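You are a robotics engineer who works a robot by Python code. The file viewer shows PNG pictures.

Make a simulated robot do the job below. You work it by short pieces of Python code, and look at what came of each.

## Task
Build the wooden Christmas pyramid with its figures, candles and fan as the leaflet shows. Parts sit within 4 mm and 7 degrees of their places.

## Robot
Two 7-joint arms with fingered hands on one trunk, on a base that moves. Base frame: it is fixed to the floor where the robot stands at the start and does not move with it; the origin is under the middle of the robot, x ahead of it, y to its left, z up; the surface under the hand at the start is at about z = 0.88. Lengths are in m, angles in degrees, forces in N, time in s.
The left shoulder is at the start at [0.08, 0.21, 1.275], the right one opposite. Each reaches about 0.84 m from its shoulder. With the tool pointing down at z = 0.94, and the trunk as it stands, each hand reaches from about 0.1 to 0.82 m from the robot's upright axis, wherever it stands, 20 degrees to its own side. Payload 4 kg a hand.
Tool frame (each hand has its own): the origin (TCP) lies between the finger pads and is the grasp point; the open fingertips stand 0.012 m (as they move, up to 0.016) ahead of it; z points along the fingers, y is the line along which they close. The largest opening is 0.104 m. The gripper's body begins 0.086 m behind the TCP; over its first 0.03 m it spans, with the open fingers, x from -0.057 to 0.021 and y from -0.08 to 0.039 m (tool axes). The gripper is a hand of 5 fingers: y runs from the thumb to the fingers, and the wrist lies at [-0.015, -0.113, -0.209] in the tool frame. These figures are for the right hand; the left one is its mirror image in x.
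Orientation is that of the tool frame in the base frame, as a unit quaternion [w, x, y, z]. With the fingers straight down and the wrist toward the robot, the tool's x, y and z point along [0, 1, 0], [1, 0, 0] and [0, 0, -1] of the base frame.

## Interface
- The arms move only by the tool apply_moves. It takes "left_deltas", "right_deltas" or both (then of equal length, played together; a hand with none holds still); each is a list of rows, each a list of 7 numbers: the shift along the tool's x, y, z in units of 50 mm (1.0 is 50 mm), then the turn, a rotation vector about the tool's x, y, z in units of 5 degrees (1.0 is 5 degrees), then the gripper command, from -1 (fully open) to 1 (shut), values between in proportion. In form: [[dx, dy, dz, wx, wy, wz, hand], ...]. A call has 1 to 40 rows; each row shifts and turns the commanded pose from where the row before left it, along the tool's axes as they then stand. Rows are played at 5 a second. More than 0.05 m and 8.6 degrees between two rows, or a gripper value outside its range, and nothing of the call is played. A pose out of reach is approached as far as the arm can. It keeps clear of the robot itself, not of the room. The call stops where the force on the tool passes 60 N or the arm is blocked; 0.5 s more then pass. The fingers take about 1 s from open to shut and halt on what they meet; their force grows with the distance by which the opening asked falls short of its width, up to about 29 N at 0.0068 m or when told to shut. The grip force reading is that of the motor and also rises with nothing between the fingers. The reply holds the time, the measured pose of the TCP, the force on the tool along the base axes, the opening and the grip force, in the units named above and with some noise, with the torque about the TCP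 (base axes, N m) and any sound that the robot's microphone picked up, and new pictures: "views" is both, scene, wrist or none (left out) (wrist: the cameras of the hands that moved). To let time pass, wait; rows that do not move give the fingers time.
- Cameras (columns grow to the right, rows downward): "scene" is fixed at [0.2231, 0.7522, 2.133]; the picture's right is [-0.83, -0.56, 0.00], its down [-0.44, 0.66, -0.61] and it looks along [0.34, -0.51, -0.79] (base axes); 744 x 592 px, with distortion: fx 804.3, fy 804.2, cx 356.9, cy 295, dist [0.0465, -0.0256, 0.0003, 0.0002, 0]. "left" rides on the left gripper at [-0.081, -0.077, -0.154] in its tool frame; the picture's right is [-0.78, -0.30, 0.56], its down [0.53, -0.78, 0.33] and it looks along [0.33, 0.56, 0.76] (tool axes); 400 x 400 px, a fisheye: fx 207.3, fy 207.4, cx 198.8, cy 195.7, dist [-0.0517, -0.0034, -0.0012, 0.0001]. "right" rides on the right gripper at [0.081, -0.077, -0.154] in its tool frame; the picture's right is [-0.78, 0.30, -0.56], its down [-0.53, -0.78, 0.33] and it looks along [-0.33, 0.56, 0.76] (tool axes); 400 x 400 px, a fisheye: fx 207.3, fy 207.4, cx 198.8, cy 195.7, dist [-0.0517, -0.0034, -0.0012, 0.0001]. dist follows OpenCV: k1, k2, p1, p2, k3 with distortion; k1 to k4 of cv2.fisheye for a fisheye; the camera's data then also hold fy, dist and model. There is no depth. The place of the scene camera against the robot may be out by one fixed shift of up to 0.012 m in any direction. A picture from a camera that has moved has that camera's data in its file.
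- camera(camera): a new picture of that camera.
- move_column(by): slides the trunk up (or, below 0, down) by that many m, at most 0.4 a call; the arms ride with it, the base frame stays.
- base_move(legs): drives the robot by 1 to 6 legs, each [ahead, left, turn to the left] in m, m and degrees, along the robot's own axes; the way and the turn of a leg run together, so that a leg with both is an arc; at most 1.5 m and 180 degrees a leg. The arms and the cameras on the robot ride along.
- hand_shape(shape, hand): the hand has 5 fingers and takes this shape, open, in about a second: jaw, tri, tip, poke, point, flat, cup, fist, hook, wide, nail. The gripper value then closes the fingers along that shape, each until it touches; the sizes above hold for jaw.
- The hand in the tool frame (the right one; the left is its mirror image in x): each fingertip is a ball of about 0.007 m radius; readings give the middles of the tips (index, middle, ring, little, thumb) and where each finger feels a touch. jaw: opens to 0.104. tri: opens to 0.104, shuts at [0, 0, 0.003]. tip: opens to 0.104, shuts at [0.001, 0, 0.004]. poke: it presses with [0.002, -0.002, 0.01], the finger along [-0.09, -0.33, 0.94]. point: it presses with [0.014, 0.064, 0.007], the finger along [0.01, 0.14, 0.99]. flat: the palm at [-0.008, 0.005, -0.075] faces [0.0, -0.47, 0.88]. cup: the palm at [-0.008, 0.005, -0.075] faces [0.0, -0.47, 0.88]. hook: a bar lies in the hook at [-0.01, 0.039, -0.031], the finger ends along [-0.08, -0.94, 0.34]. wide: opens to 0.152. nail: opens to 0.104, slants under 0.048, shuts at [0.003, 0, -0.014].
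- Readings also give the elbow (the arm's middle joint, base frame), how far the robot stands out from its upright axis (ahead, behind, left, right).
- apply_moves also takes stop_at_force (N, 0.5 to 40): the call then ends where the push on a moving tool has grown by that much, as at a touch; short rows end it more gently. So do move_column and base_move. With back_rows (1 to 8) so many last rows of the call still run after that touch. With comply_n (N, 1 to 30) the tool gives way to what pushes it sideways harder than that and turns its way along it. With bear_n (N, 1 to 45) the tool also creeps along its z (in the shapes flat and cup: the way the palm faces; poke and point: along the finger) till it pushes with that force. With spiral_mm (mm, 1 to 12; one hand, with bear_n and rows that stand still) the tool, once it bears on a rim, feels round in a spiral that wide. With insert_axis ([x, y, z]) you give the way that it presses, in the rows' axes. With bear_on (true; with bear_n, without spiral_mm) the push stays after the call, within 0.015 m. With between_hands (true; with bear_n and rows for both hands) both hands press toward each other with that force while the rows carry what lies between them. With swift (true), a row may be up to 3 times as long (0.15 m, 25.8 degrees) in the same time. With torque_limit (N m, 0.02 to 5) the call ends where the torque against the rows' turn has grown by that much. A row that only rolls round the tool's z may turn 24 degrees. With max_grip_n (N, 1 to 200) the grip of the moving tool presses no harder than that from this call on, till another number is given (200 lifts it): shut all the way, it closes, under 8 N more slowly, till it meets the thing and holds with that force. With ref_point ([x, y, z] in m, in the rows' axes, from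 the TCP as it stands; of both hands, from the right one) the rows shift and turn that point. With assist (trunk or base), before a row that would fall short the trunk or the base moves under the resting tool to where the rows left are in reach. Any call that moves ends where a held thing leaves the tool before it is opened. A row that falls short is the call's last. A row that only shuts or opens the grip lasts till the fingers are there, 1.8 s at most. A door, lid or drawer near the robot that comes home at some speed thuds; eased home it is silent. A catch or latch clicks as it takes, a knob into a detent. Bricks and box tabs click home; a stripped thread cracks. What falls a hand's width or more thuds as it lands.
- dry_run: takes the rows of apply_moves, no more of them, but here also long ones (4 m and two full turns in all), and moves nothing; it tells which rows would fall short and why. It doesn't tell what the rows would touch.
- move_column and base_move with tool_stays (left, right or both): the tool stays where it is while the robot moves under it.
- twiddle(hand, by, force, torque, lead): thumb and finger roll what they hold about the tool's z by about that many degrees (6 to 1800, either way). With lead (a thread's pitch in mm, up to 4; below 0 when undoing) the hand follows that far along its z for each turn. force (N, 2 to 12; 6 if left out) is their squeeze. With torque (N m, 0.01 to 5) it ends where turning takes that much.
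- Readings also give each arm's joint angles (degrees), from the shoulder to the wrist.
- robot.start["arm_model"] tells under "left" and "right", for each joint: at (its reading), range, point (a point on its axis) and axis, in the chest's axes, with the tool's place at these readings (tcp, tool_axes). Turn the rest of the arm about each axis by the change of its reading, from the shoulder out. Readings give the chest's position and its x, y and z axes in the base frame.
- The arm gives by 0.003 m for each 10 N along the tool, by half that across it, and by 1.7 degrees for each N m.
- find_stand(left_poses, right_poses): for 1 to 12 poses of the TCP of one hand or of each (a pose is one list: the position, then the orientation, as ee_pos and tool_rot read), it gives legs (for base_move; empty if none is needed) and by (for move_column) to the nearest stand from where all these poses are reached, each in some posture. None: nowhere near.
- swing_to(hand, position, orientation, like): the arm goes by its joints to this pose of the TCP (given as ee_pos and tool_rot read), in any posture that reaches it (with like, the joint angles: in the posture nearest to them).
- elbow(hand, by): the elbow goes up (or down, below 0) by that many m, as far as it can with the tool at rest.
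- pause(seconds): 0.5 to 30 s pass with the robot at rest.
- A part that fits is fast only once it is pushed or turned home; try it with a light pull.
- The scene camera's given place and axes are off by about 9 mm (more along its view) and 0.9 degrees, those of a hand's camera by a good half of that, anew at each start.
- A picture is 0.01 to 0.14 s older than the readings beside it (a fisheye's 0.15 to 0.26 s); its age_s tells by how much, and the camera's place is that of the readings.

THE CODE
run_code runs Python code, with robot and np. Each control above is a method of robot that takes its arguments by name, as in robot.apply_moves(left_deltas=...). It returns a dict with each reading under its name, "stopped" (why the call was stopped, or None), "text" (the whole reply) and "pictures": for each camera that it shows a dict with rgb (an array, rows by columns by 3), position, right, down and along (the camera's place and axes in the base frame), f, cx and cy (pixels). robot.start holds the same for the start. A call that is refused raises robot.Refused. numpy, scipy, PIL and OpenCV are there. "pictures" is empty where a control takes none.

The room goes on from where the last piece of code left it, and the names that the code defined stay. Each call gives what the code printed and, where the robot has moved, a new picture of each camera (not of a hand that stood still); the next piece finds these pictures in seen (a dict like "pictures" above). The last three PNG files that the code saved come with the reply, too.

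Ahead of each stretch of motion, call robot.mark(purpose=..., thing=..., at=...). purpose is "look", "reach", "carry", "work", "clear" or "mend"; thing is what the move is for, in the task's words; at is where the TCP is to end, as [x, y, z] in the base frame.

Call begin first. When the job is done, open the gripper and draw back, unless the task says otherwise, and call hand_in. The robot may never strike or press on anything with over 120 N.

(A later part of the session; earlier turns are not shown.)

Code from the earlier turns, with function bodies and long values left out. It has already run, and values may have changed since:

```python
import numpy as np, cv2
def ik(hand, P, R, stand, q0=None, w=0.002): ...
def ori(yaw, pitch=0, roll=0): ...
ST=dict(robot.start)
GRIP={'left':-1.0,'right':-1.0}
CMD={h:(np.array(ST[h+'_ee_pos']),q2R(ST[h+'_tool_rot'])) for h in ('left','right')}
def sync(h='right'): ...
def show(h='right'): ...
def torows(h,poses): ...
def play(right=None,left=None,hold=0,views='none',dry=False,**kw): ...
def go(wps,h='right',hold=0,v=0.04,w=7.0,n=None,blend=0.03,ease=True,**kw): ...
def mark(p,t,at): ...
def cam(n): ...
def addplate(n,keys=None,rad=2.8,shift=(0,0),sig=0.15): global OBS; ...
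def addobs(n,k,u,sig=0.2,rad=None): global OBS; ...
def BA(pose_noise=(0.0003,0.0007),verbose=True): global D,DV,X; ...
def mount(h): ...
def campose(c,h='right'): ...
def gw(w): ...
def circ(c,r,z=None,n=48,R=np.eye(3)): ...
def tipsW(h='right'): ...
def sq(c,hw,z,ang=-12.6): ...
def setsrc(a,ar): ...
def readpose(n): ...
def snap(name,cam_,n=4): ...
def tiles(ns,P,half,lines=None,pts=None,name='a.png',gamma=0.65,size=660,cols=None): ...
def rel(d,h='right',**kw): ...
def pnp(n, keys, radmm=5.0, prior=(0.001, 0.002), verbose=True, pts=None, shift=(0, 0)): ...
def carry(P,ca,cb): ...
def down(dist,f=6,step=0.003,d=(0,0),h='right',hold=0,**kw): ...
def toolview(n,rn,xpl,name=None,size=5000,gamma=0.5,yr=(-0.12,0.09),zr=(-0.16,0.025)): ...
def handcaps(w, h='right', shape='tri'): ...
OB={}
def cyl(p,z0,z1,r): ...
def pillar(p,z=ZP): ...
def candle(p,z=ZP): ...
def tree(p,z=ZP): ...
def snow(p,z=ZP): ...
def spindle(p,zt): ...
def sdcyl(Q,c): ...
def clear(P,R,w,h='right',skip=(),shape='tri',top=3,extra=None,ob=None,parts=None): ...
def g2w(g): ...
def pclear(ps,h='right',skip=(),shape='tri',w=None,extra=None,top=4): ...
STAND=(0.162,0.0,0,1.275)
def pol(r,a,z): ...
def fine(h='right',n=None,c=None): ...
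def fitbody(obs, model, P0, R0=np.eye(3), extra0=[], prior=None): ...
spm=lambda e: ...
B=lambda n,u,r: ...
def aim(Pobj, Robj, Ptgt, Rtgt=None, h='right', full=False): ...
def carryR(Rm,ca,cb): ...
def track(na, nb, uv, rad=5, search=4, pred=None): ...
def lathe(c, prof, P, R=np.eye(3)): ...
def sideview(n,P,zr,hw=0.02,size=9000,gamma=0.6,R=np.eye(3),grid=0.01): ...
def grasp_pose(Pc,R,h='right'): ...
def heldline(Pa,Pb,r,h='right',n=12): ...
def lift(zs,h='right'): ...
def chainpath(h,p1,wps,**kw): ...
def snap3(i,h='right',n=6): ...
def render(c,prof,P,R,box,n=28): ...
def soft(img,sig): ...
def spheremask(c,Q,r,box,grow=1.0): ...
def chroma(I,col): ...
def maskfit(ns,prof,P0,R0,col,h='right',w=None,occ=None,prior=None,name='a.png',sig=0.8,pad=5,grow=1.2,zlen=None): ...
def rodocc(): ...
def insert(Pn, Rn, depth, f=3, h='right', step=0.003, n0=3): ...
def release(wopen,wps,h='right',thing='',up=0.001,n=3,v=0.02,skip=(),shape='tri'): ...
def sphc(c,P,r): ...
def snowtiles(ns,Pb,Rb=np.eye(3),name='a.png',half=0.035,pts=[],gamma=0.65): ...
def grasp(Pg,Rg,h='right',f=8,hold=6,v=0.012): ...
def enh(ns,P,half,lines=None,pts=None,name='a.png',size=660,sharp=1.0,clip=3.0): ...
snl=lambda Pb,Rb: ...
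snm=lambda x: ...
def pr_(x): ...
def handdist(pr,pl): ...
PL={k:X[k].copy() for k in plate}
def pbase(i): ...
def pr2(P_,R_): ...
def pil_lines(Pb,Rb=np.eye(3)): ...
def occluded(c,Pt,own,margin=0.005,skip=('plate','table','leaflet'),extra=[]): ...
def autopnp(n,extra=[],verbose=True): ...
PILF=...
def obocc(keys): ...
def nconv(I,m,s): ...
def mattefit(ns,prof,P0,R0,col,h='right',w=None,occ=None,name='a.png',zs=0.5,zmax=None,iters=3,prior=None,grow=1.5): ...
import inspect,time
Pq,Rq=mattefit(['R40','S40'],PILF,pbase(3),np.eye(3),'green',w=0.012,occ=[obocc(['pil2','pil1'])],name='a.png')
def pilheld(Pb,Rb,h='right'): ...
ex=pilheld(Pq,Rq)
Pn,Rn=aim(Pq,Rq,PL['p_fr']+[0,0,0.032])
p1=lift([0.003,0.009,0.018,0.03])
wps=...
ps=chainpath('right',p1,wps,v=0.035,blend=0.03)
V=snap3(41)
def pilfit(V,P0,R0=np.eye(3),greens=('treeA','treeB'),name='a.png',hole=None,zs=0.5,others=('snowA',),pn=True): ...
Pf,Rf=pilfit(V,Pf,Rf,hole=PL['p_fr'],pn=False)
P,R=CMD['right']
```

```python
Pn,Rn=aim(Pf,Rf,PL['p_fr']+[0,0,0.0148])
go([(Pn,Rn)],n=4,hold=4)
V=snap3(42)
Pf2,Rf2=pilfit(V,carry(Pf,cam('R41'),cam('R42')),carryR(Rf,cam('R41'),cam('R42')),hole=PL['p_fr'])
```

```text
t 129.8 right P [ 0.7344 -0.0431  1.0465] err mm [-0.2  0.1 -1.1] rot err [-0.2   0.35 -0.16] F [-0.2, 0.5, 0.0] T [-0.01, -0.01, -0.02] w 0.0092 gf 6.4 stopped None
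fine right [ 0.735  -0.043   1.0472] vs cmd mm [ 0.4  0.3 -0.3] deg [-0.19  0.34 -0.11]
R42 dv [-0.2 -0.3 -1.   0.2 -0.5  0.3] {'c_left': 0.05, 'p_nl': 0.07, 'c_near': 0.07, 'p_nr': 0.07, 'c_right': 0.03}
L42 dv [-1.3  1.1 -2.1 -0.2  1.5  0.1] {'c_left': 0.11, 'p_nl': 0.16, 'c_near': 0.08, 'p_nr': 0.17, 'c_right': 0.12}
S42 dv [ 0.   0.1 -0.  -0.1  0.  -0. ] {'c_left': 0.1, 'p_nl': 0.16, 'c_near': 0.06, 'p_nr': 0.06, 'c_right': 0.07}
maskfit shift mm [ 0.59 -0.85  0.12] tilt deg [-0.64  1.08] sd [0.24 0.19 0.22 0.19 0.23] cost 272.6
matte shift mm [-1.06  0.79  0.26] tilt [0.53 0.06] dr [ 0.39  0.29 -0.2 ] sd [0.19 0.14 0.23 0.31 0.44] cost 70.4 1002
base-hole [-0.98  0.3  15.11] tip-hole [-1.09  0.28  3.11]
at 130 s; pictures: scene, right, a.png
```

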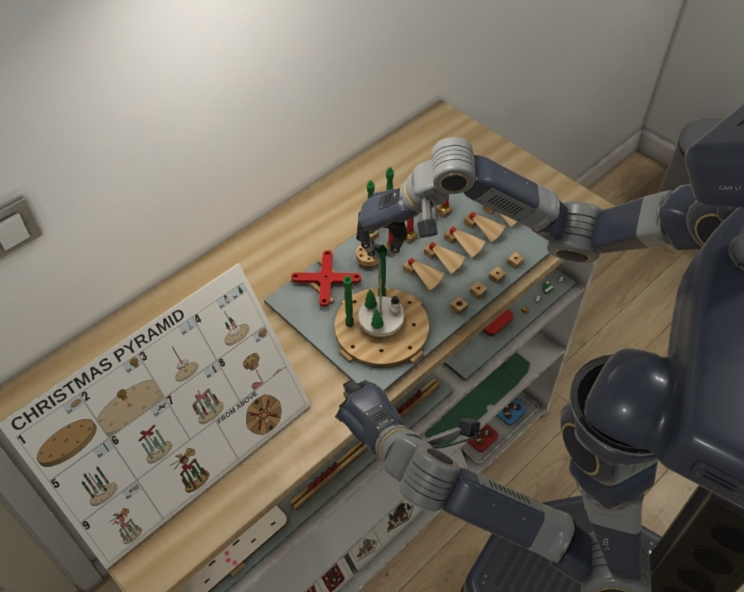

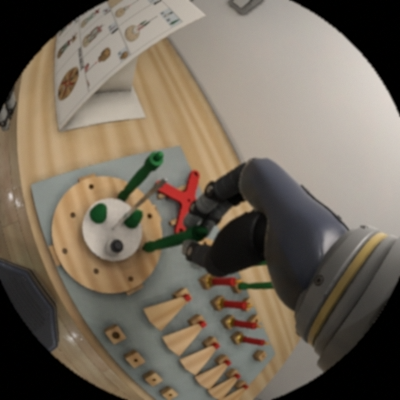

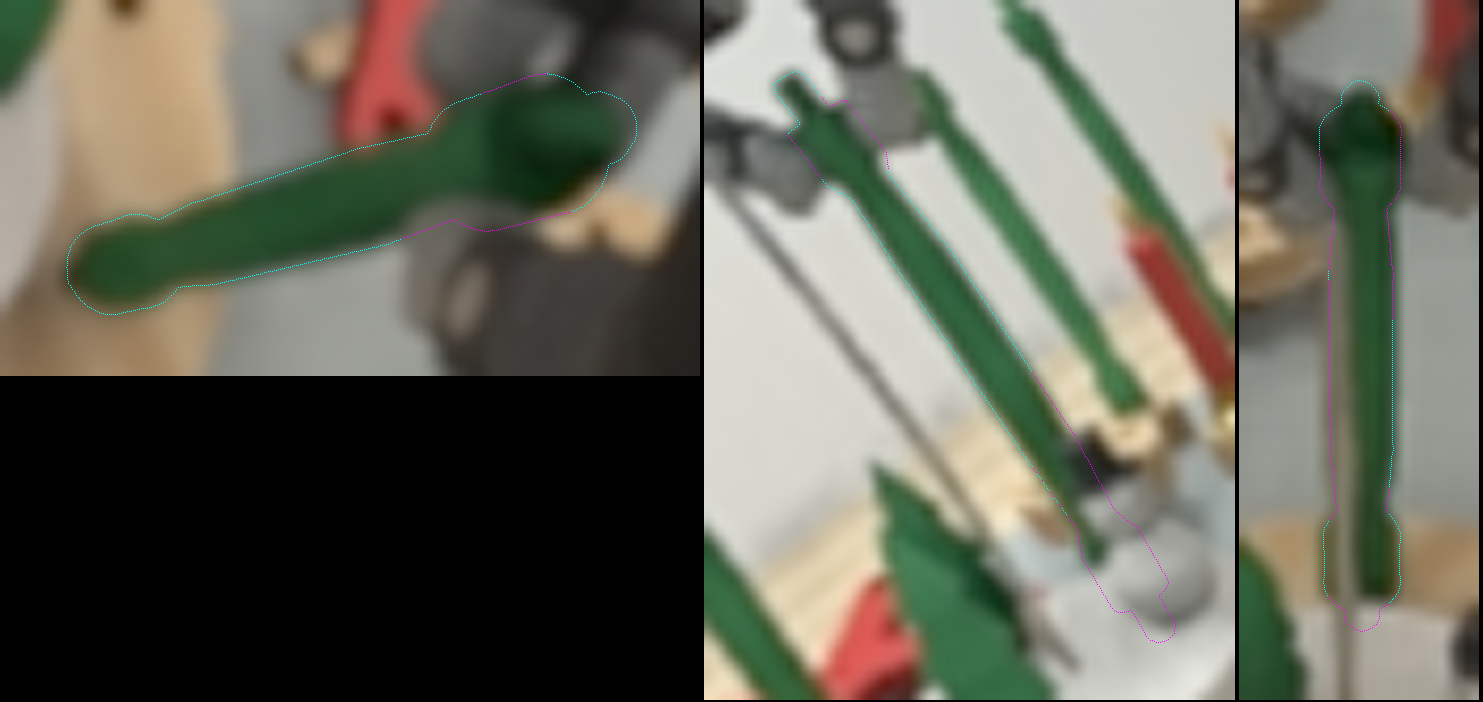

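```python
Pn,Rn=aim(Pf2,Rf2,PL['p_fr']+[0,0,0.0145])
r=insert(Pn,Rn,0.0155,f=3,n0=2)
V=snap3(43)
Pf3,Rf3=pilfit(V,carry(Pf2,cam('R42'),cam('R43')),carryR(Rf2,cam('R42'),cam('R43')),hole=PL['p_fr'])
```

```text
t 131.8 right P [ 0.7346 -0.0413  1.0312] err mm [-0.2  2.1  0.1] rot err [ 0.2   0.1  -0.04] F [0.6, -0.5, 1.1] T [-0.03, 0.0, -0.02] w 0.0093 gf 6.9 stopped None
below aim mm 15.4 [[0.0094, 0.0078, 0.0049], [-0.0079, 0.0062, 0.0026], [-0.0252, -0.0056, -0.0649], [-0.0365, -0.0046, -0.0717], [0.0005, -0.0148, 0.0016]] [[0.0058, 0.004, 0.0045], [-0.0039, 0.0045, 0.0063], None, None, [0.0004, -0.0093, 0.0011]]
fine right [ 0.734  -0.0416  1.0321] vs cmd mm [-0.8  1.9  1. ] deg [0.16 0.1  0.04]
R43 dv [ 1.  -0.7 -2.3  0.5  0.5  0. ] {'c_left': 0.11, 'p_nl': 0.13, 'c_near': 0.09, 'p_nr': 0.1, 'c_right': 0.19}
L43 dv [-1.   1.2 -1.7 -0.2  1.2  0.2] {'c_left': 0.05, 'p_nl': 0.12, 'c_near': 0.08, 'p_nr': 0.21, 'c_right': 0.08}
S43 dv [ 0.   0.1 -0.  -0.1  0.  -0. ] {'c_left': 0.1, 'p_nl': 0.16, 'c_near': 0.06, 'p_nr': 0.06, 'c_right': 0.07}
maskfit shift mm [ 1.42 -3.52  1.18] tilt deg [-0.83  1.78] sd [0.25 0.18 0.22 0.19 0.26] cost 313.6
matte shift mm [-0.5  -1.12  2.44] tilt [-0.08  0.57] dr [ 0.52  0.2  -0.17] sd [0.2  0.13 0.28 0.3  0.45] cost 103.8 956
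base-hole [-0.83  0.4   1.78] tip-hole [ -0.81   0.28 -10.22]
at 132 s; pictures: scene, right, a.png
```

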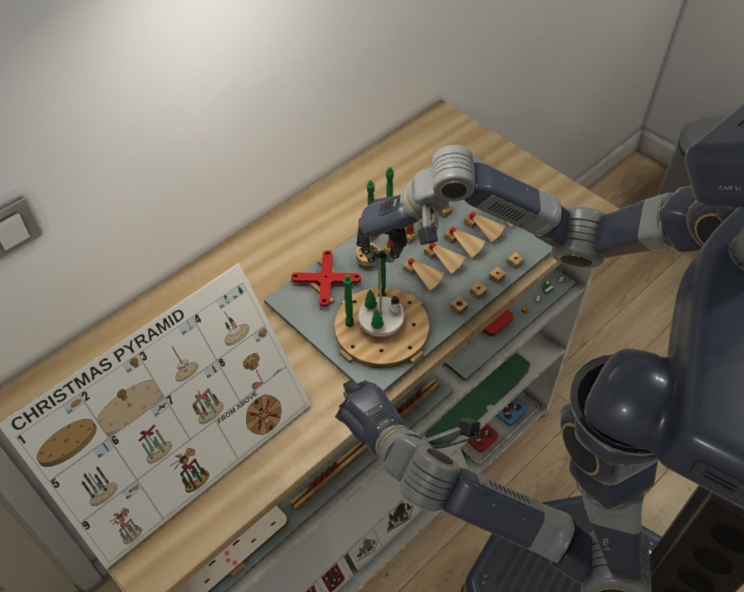

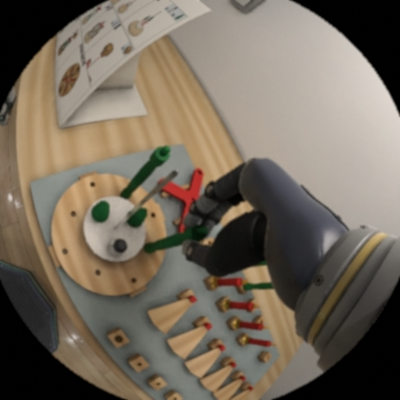

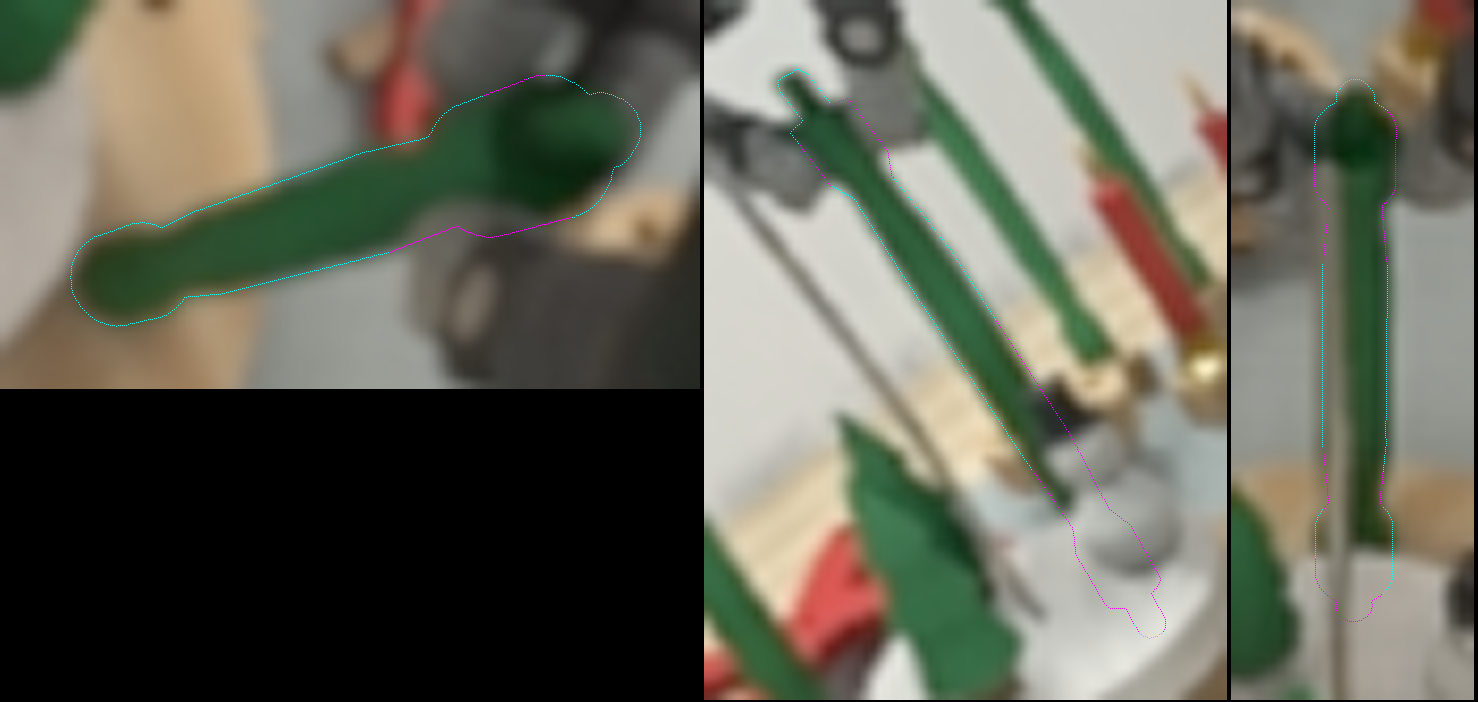

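```python
OB['p_fr']=pillar(PL['p_fr'])
GCP=np.array([0.0,-0.001,0.0035])
def gpose(Pc,R,gc=GCP): return np.array(Pc)-R@gc
q0=ST['right_joint angles']
for yaw in (-45,-30,-15,0,15,30,45,60,75,90):
    Rg=ori(yaw); 
    for k in ('p_nl','p_nr'):
        Pp=gpose(PL[k]+[0,0,0.122],Rg); q,e1,e2,m=ik('right',Pp,Rg,STAND,q0)
        print(yaw,k,clear(Pp,Rg,0.034,top=2),round(e1*1000,1),round(m))
P,R=CMD['right']; Rg=ori(35); Pg=gpose(pbase(2)+[0,0,0.122],Rg)
g=gw(0.034); p1=[(P+[0,0,0.001],R,g)]*3
ps=chainpath('right',p1,[(P+[0,0,0.036],R)],v=0.013,ease=False); n1=len(ps)
ps=chainpath('right',ps,[(np.array([0.765,-0.12,1.088]),ori(30)),(Pg+[-0.01,0.0,0.055],Rg),(Pg+[0,0,0.034],Rg)],v=0.04,blend=0.03)
g0=GRIP['right']; GRIP['right']=g; print(n1,len(ps),pclear(ps,top=6)); GRIP['right']=g0
print(clear(Pg,Rg,0.034,skip=('pil2',)))
```

```text
-45 p_nl [(-2.1, 'spindle', 'middle'), (34.8, 'treeB', 'middle')] 0.0 32
-45 p_nr [(30.5, 'spindle', 'palm'), (36.6, 'p_fr', 'index')] 0.0 28
-30 p_nl [(3.3, 'spindle', 'middle'), (33.1, 'p_fl', 'index')] 0.0 31
-30 p_nr [(23.4, 'spindle', 'index'), (33.8, 'p_fr', 'index')] 0.0 28
-15 p_nl [(3.7, 'spindle', 'ring'), (33.4, 'p_fl', 'middle')] 0.0 32
-15 p_nr [(15.6, 'spindle', 'index'), (34.2, 'p_fr', 'middle')] 0.0 29
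0 p_nl [(-4.9, 'spindle', 'little'), (30.5, 'p_fl', 'middle')] 0.0 30
0 p_nr [(6.4, 'spindle', 'index'), (31.3, 'p_fr', 'middle')] 0.0 31
15 p_nl [(-4.7, 'spindle', 'little'), (33.4, 'p_fl', 'middle')] 0.0 37
15 p_nr [(1.4, 'spindle', 'index'), (34.1, 'p_fr', 'middle')] 0.0 38
30 p_nl [(3.4, 'spindle', 'little'), (38.7, 'p_fl', 'ring')] 0.0 43
30 p_nr [(2.8, 'spindle', 'middle'), (38.2, 'snowA', 'middle')] 0.0 44
45 p_nl [(6.6, 'spindle', 'little'), (34.0, 'p_fl', 'little')] 0.0 48
45 p_nr [(-2.3, 'spindle', 'middle'), (34.6, 'p_fr', 'little')] 0.0 48
60 p_nl [(12.4, 'spindle', 'little'), (34.2, 'p_fl', 'little')] 0.0 49
60 p_nr [(3.3, 'spindle', 'middle'), (34.9, 'p_fr', 'little')] 0.0 49
75 p_nl [(20.0, 'spindle', 'little'), (39.4, 'p_fl', 'little')] 0.0 47
75 p_nr [(3.4, 'spindle', 'ring'), (40.0, 'p_fr', 'little')] 0.0 46
90 p_nl [(14.0, 'spindle', 'thumb'), (38.7, 'treeB', 'thumb')] 0.0 42
90 p_nr [(-5.3, 'spindle', 'little'), (42.8, 'p_fr', 'little')] 0.0 41
6 14 [(6.5, 'p_fr', 'thumb', 0), (16.7, 'pil2', 'thumb', 13), (23.4, 'pil1', 'index', 13), (31.1, 'spindle', 'palm', 0), (42.1, 'p_fl', 'index', 0), (44.3, 'treeA', 'index', 0)]
[(10.9, 'pil1', 'index'), (56.4, 'can2', 'thumb'), (64.2, 'can3', 'thumb')]
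at 132 s; pictures: none, as the robot has not moved
```

```python
mark('clear','green pillar',ps[n1-1][0]); play(right=ps[:n1])
mark('reach','green pillar',Pg); play(right=ps[n1:],hold=3); show('right')
V=snap3(44)
tiles(['R44','S44'],pbase(2)+[0,0,0.08],0.08,lines=sum([pil_lines(pbase(i)) for i in (1,2)],[]),name='a.png',size=600)
tiles(['L44','S44'],PL['p_fr']+[0,0,0.07],0.085,lines=pil_lines(PL['p_fr']),name='b.png',size=600)
```

```text
t 136.2 right P [ 0.8397 -0.2311  1.0648] err mm [ 1.7 -0.2 -1.2] rot err [ 0.04 -0.41 -0.18] F [0.3, -0.9, 0.2] T [0.01, -0.02, -0.01] w 0.0349 gf 0.0 stopped None
fine right [ 0.8395 -0.2313  1.0639] vs cmd mm [ 1.5 -0.4 -2.1] deg [ 0.05 -0.34 -0.09]
at 136 s; pictures: scene, right, a.png, b.png
```

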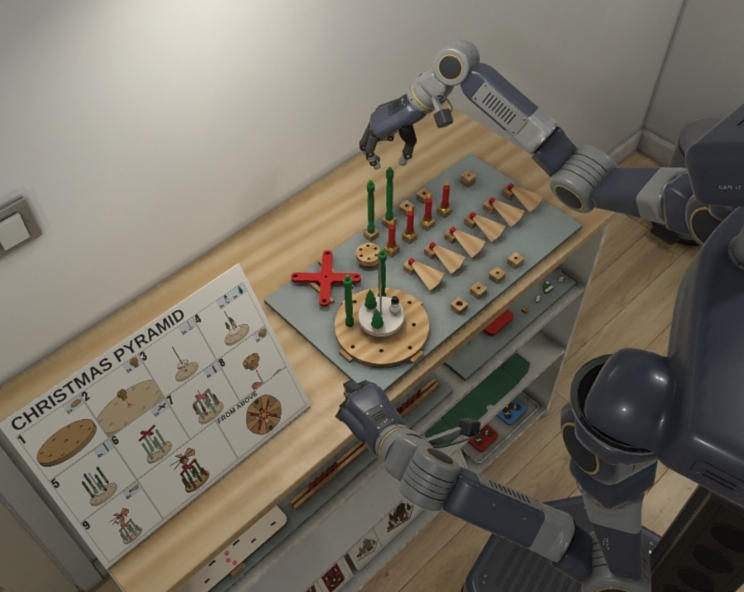

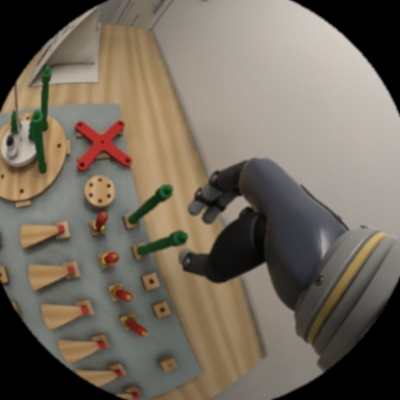

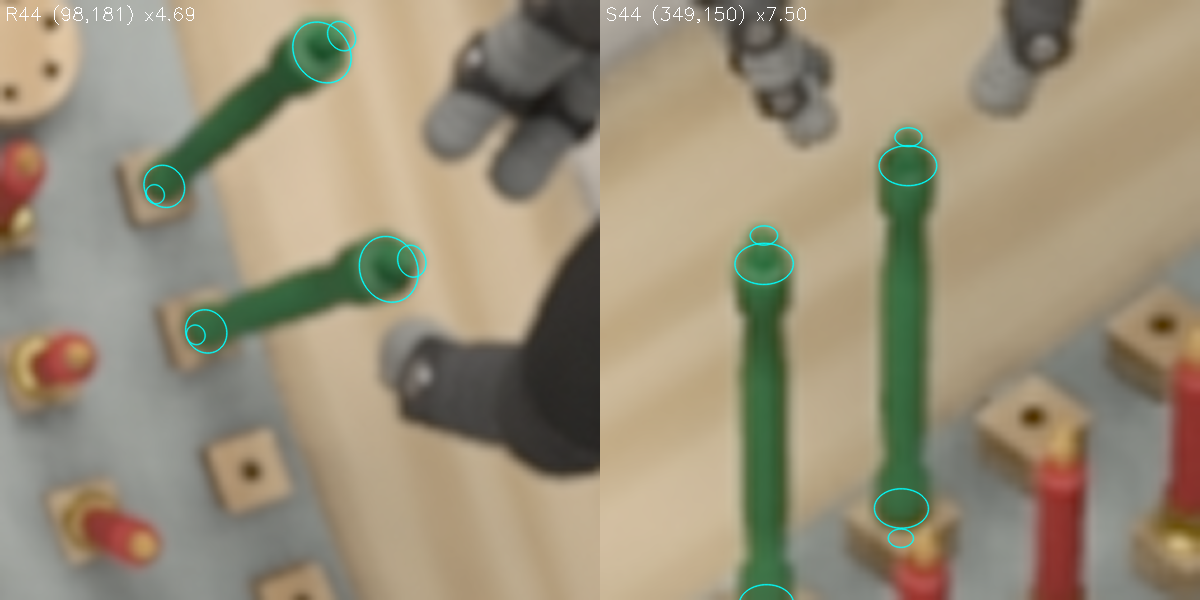

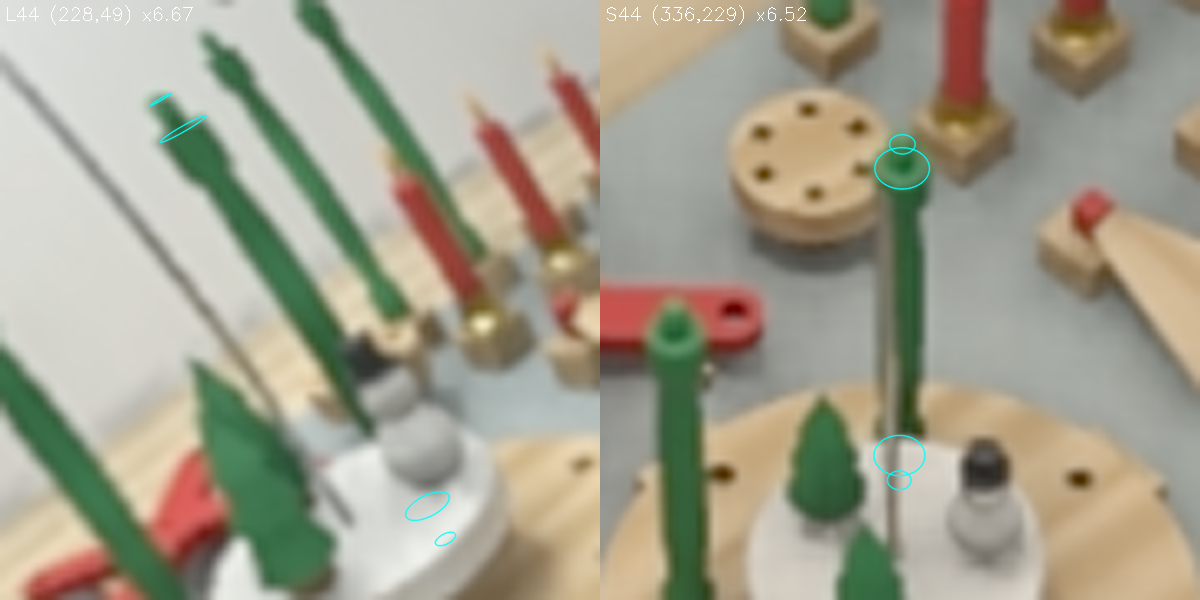

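```python
mark('reach','green pillar',Pg)
r=grasp(Pg,Rg,f=10,v=0.014)
V=snap3(45)
Pq,Rq=mattefit(['R45','S45'],PILF,pbase(2),np.eye(3),'green',w=0.012,occ=[obocc(['pil1'])],name='a.png')
P,R=CMD['right']; print('in tool',((Pq+Rq[:,2]*0.122-P)@R*1000).round(1),(Rq[:,2]@R).round(3))
ex=pilheld(Pq,Rq); OB.pop('pil2')
Rn=ori(75); Pn=gpose(PL['p_nl']+[0,0,0.122+0.032],Rn,(Pq+Rq[:,2]*0.122-P)@R)
p1=lift([0.003,0.009,0.018,0.03])
wps=[(np.r_[P[:2]+[-0.002,0.0],1.14],R),(np.array([0.72,-0.16,1.14]),ori(50)),(np.array([0.635,-0.06,1.13]),ori(65)),(np.array([0.625,0.03,1.11]),Rn),(Pn+[-0.008,0.004,0.025],Rn),(Pn,Rn)]
ps=chainpath('right',p1,wps,v=0.037,blend=0.03)
print(len(ps),pclear(ps,extra=ex,w=0.012,top=8)); print(handdist(ps,[(*CMD['left'],0)]))
print(play(right=ps,dry=True))
```

```text
t 140.4 right P [ 0.8362 -0.2303  1.0342] err mm [-1.8  0.6  2.2] rot err [-0.2   0.11 -0.18] F [-0.3, 0.3, -0.5] T [0.02, 0.0, 0.04] w 0.0079 gf 9.9 stopped None
[[0.0096, 0.0085, 0.0036], [-0.0087, 0.0109, 0.0039], [-0.0256, -0.0053, -0.0657], [-0.0362, -0.0062, -0.0707], [0.0002, -0.0135, 0.0032]] [[0.0056, 0.0051, 0.0046], [-0.0061, 0.0075, 0.0043], None, None, [-0.0004, -0.0072, 0.0031]]
fine right [ 0.8363 -0.2308  1.0339] vs cmd mm [-1.8  0.   1.9] deg [-0.22  0.14 -0.11]
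maskfit shift mm [-0.19 -0.76  0.37] tilt deg [0.15 0.1 ] sd [0.21 0.16 0.23 0.17 0.25] cost 293.4
matte shift mm [-0.81 -0.14  0.45] tilt [ 0.51 -0.44] dr [0.3  0.23] sd [0.18 0.13 0.28 0.29 0.44] cost 37.2 801
in tool [-2.1  0.1  5. ] [-0.013 -0.001 -1.   ]
20 [(3.5, 'table', 'held', 0), (12.3, 'spindle', 'held', 19), (14.0, 'pil1', 'index', 0), (16.0, 'plate', 'held', 19), (18.6, 'treeB', 'held', 19), (21.5, 'can2', 'held', 8), (27.8, 'can1', 'held', 8), (39.1, 'snowA', 'held', 15)]
[417, 420, 423, 428, 433, 446, 456, 432, 400, 369, 338, 305, 272, 241, 209, 173, 141, 117, 107, 105]
every row is in reach
right fingertips at the last pose, as now bent (base frame): [[0.661, 0.067, 1.061], [0.679, 0.066, 1.061], [0.69, 0.046, 1.13], [0.702, 0.042, 1.135], [0.664, 0.045, 1.062]]
at 140 s; pictures: scene, right, a.png
```

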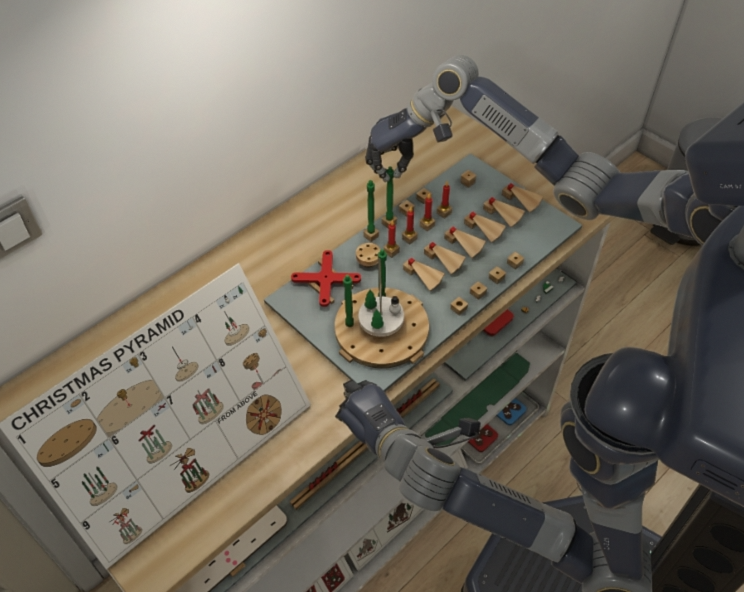

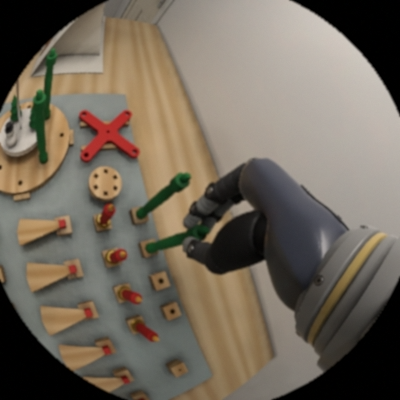

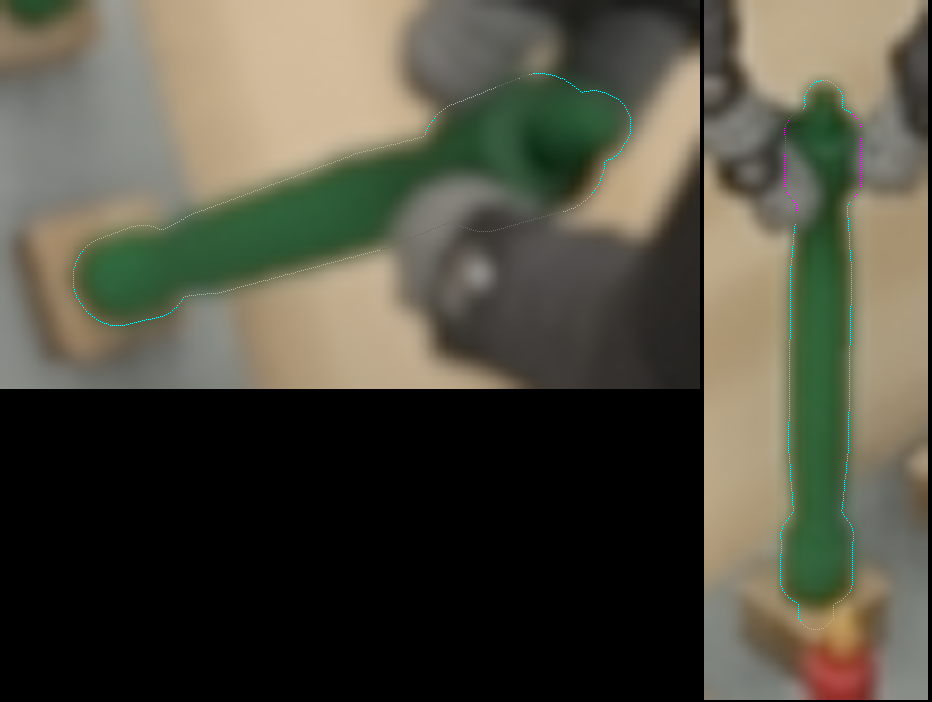

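```python
mark('carry','green pillar',Pn-[0,0,0.032]); play(right=ps,hold=4); show('right')
V=snap3(46)
Pf,Rf=pilfit(V,carry(Pq,cam('R45'),cam('R46')),carryR(Rq,cam('R45'),cam('R46')),hole=PL['p_nl'])
P,R=CMD['right']; print('in tool',((Pf+Rf[:,2]*0.122-P)@R*1000).round(1),(Rf[:,2]@R).round(3))
```

```text
t 146.0 right P [0.6669 0.0575 1.0634] err mm [-0.5 -0.2 -1.7] rot err [ 0.11 -0.01 -0.17] F [0.7, -1.1, -0.2] T [0.0, 0.02, -0.02] w 0.0075 gf 10.1 stopped None
fine right [0.6665 0.0579 1.0637] vs cmd mm [-0.9  0.2 -1.4] deg [ 0.12 -0.05 -0.09]
R46 dv [ 0.1 -0.9 -0.2  0.5  0.1  0.2] {'c_near': 0.06, 'p_nr': 0.09, 'c_right': 0.05}
L46 dv [-0.8  0.9 -1.9 -0.9  0.7 -0.4] {'c_left': 0.05, 'p_nl': 0.35, 'c_near': 0.05, 'p_nr': 0.26, 'c_right': 0.02}
S46 dv [ 0.  0. -0. -0.  0. -0.] {'c_left': 0.12, 'c_near': 0.06, 'p_nr': 0.05, 'c_right': 0.01}
maskfit shift mm [ 1.83 -2.71 -0.41] tilt deg [-0.21  1.46] sd [0.15 0.14 0.15 0.15 0.18] cost 472.1
matte shift mm [ 0.66 -2.4   0.5 ] tilt [0.51 1.38] dr [0.21 0.45 0.2 ] sd [0.13 0.09 0.14 0.22 0.28] cost 71.5 1127
base-hole [-1.62 -1.33 31.09] tip-hole [-1.72 -1.61 19.09]
in tool [-2.1  1.5  4.5] [-0.003  0.028 -1.   ]
at 146 s; pictures: scene, right, a.png
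```

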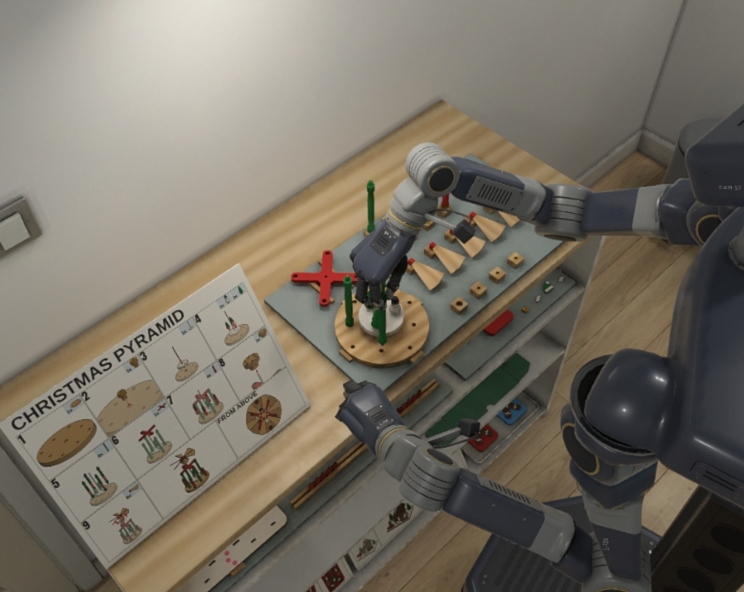

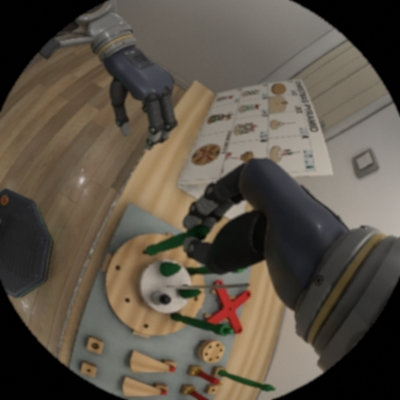

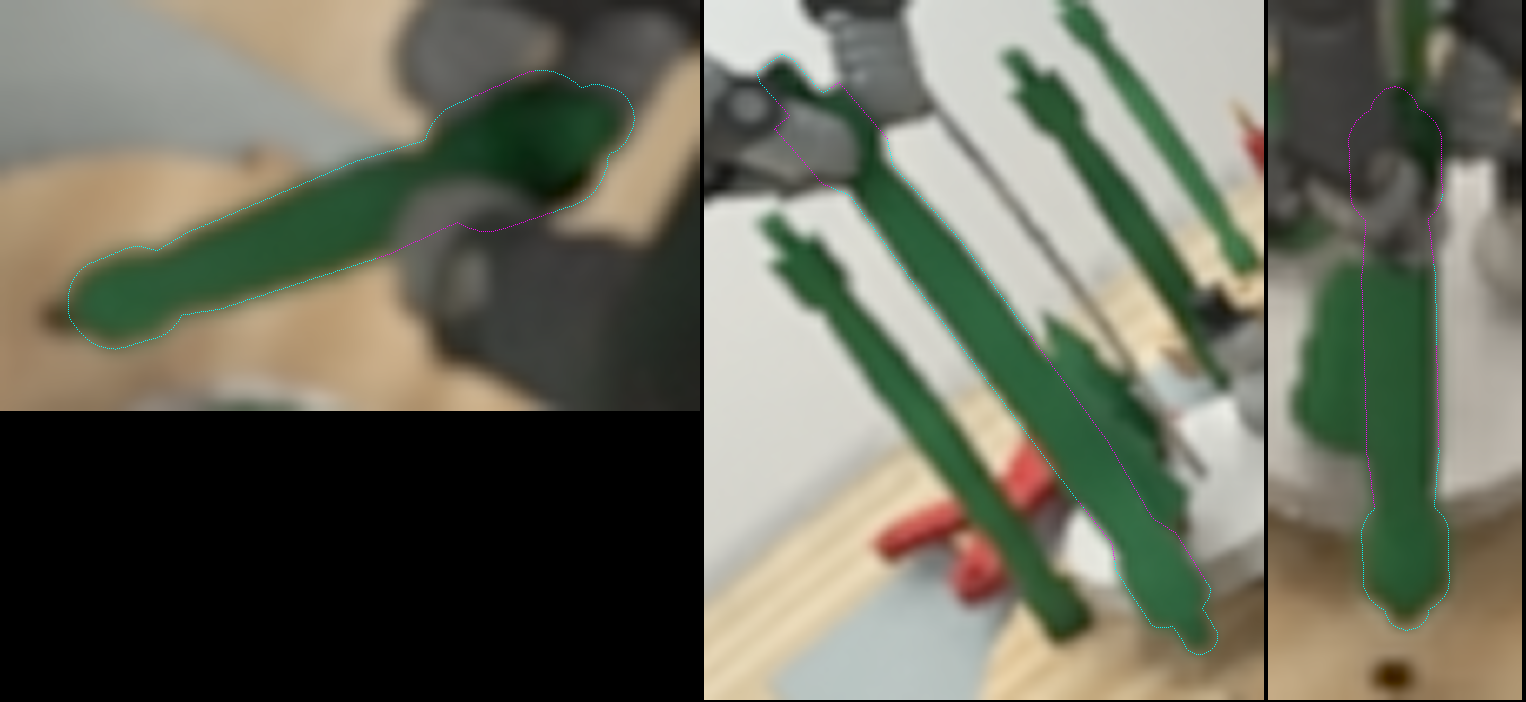

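```python
Pn,Rn=aim(Pf,Rf,PL['p_nl']+[0,0,0.0148])
go([(Pn,Rn)],n=4,hold=4)
V=snap3(47)
Pf2,Rf2=pilfit(V,carry(Pf,cam('R46'),cam('R47')),carryR(Rf,cam('R46'),cam('R47')),hole=PL['p_nl'])
```

```text
t 147.7 right P [0.6669 0.0553 1.0488] err mm [-0.1 -0.9  1.4] rot err [ 0.19  0.22 -0.08] F [0.5, 0.0, -1.1] T [0.03, -0.01, 0.0] w 0.0075 gf 10.1 stopped None
fine right [0.667  0.055  1.0483] vs cmd mm [ 0.  -1.3  0.9] deg [0.11 0.23 0.04]
R47 dv [-0.3 -0.3  0.6  0.6  0.   0.9] {'c_near': 0.06, 'p_nr': 0.05, 'c_right': 0.03}
L47 dv [-0.6  0.8 -1.8 -1.   0.3 -0.1] {'c_left': 0.12, 'c_near': 0.04, 'p_nr': 0.27, 'c_right': 0.04}
S47 dv [ 0.  0. -0. -0.  0. -0.] {'c_left': 0.12, 'c_near': 0.06, 'p_nr': 0.06, 'c_right': 0.02}
maskfit shift mm [ 0.94  0.21 -0.79] tilt deg [-0.48 -0.02] sd [0.14 0.13 0.17 0.15 0.18] cost 554.9
matte shift mm [-0.12  0.96 -0.72] tilt [ 0.18 -0.37] dr [0.25 0.29 0.33] sd [0.11 0.09 0.14 0.2  0.25] cost 64.7 1120
base-hole [-0.34 -0.93 14.4 ] tip-hole [-0.38 -0.85  2.4 ]
at 148 s; pictures: scene, right, a.png
```

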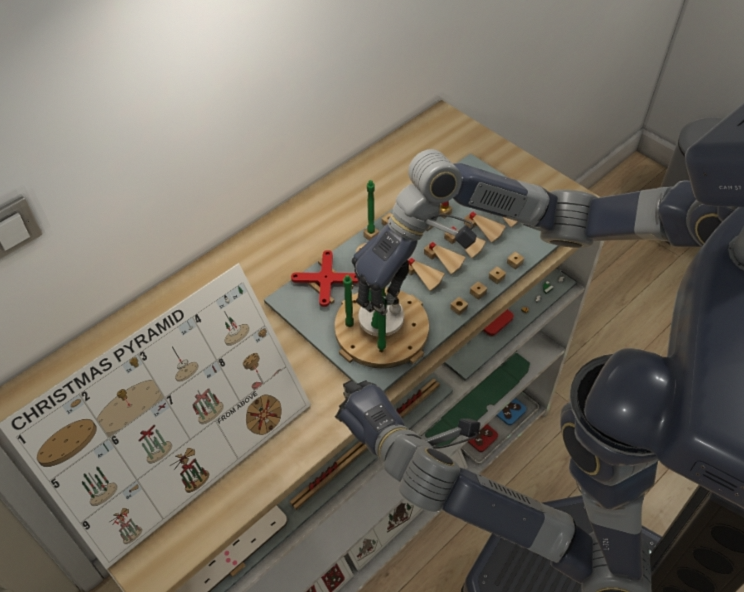

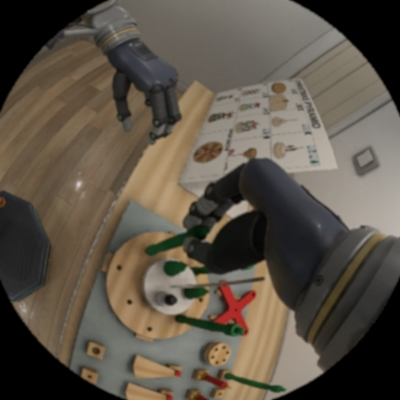

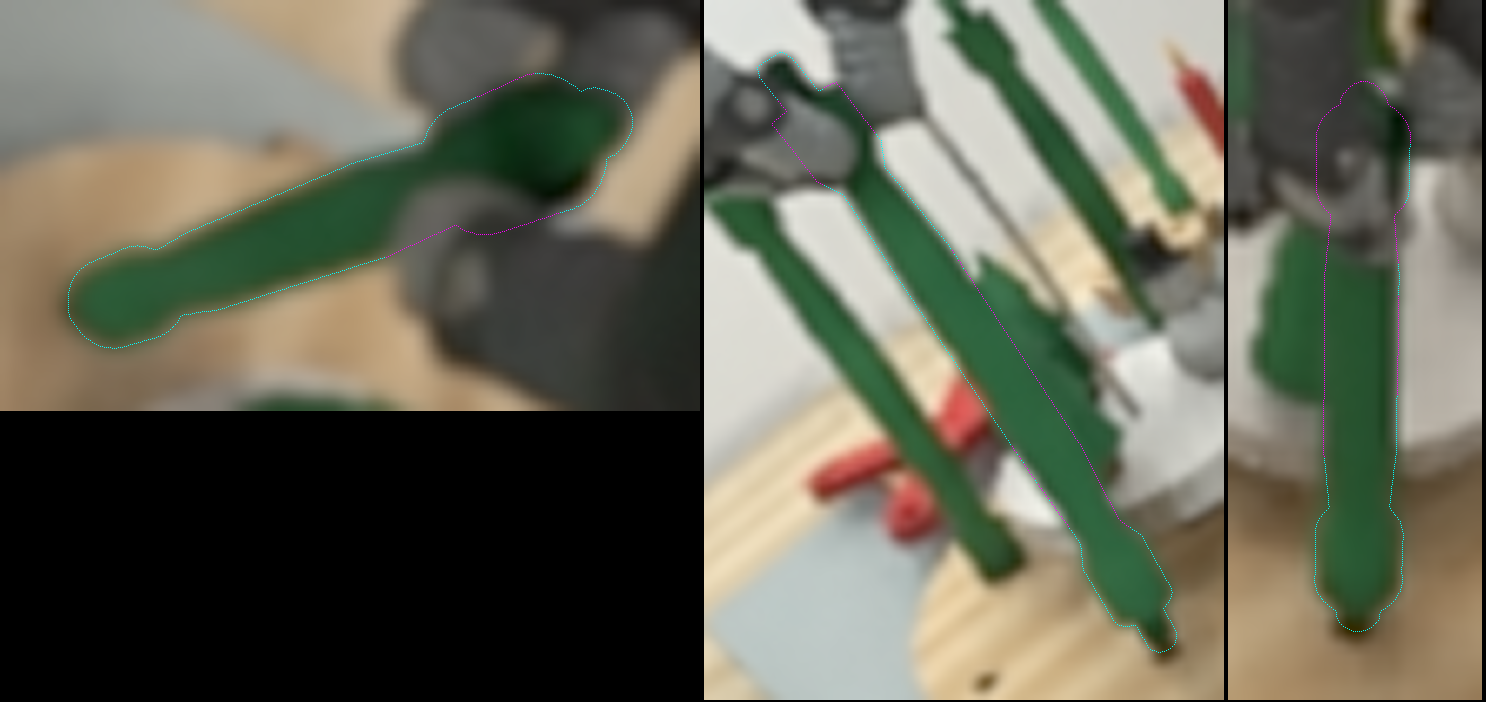

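```python
Pn,Rn=aim(Pf2,Rf2,PL['p_nl']+[0,0,0.0142])
r=insert(Pn,Rn,0.0152,f=3,n0=1)
V=snap3(48)
Pf3,Rf3=pilfit(V,carry(Pf2,cam('R47'),cam('R48')),carryR(Rf2,cam('R47'),cam('R48')),hole=PL['p_nl'])
OB['p_nl']=pillar(PL['p_nl'])
P,R=CMD['right']; Rg=ori(0); Pg=gpose(pbase(1)+[0,0,0.122],Rg)
g=gw(0.034); p1=[(P+[0,0,0.001],R,g)]*3
ps=chainpath('right',p1,[(P+[-0.001,0,0.036],R),(P+[-0.004,0,0.09],R)],v=0.02,ease=False); n1=len(ps)
ps=chainpath('right',ps,[(np.array([0.69,0.0,1.145]),ori(60)),(np.array([0.77,-0.09,1.125]),ori(25)),(Pg+[-0.01,0.01,0.06],Rg),(Pg+[0,0,0.034],Rg)],v=0.04,w=8,blend=0.03)
g0=GRIP['right']; GRIP['right']=g; print(n1,len(ps),pclear(ps,top=6)); GRIP['right']=g0
print(clear(Pg,Rg,0.034,skip=('pil1',))); print(play(right=ps,dry=True))
```

```text
t 149.4 right P [0.6681 0.0579 1.0437] err mm [0. 0. 0.] rot err [0. 0. 0.] F [0.2, -1.1, -0.2] T [0.0, 0.0, -0.01] w 0.0096 gf 8.8 stopped stopped in row 6 (right hand): the force on the tool changed by as much as was asked; the commanded pose now lies on the row's line, as far along as the tool got
below aim mm 4.4 [[0.0096, 0.0085, 0.0036], [-0.0111, 0.0112, 0.0032], [-0.0264, -0.0039, -0.0661], [-0.0381, -0.0064, -0.0708], [0.0, -0.0123, 0.0011]] [[0.0052, 0.0058, 0.0039], [-0.0064, 0.0069, 0.0027], None, None, [0.0004, -0.0073, 0.0015]]
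fine right [0.6682 0.0576 1.0443] vs cmd mm [ 0.1 -0.3  0.6] deg [-0.04 -0.08 -0.03]
R48 dv [-0.3  0.2  0.1 -0.6  0.1  1.1] {'c_near': 0.12, 'p_nr': 0.08, 'c_right': 0.03}
L48 dv [-0.4  1.  -1.3 -0.1  1.   0.5] {'c_left': 0.07, 'c_near': 0.13, 'p_nr': 0.23, 'c_right': 0.06}
S48 dv [-0.  0. -0. -0. -0. -0.] {'c_left': 0.11, 'c_near': 0.06, 'p_nr': 0.06, 'c_right': 0.02}
maskfit shift mm [ 0.14 -0.53 -0.27] tilt deg [-0.29  0.15] sd [0.14 0.12 0.17 0.14 0.17] cost 554.2
matte shift mm [-0.82  0.09 -0.05] tilt [ 0.33 -0.1 ] dr [0.32 0.3  0.19] sd [0.11 0.09 0.13 0.2  0.25] cost 69.1 1173
base-hole [ 0.75  0.   10.94] tip-hole [ 0.68  0.02 -1.06]
8 21 [(8.1, 'p_nl', 'thumb', 0), (16.7, 'pil1', 'thumb', 20), (19.0, 'spindle', 'little', 0), (48.8, 'p_fl', 'little', 0), (53.2, 'treeB', 'thumb', 0), (66.6, 'snowA', 'thumb', 0)]
[(50.6, 'can1', 'thumb'), (67.0, 'can2', 'thumb'), (106.4, 'can3', 'thumb')]
every row is in reach
right fingertips at the last pose, as now bent (base frame): [[0.858, -0.171, 1.063], [0.861, -0.19, 1.064], [0.846, -0.206, 1.133], [0.844, -0.217, 1.138], [0.838, -0.18, 1.065]]
at 149 s; pictures: scene, right, a.png
```

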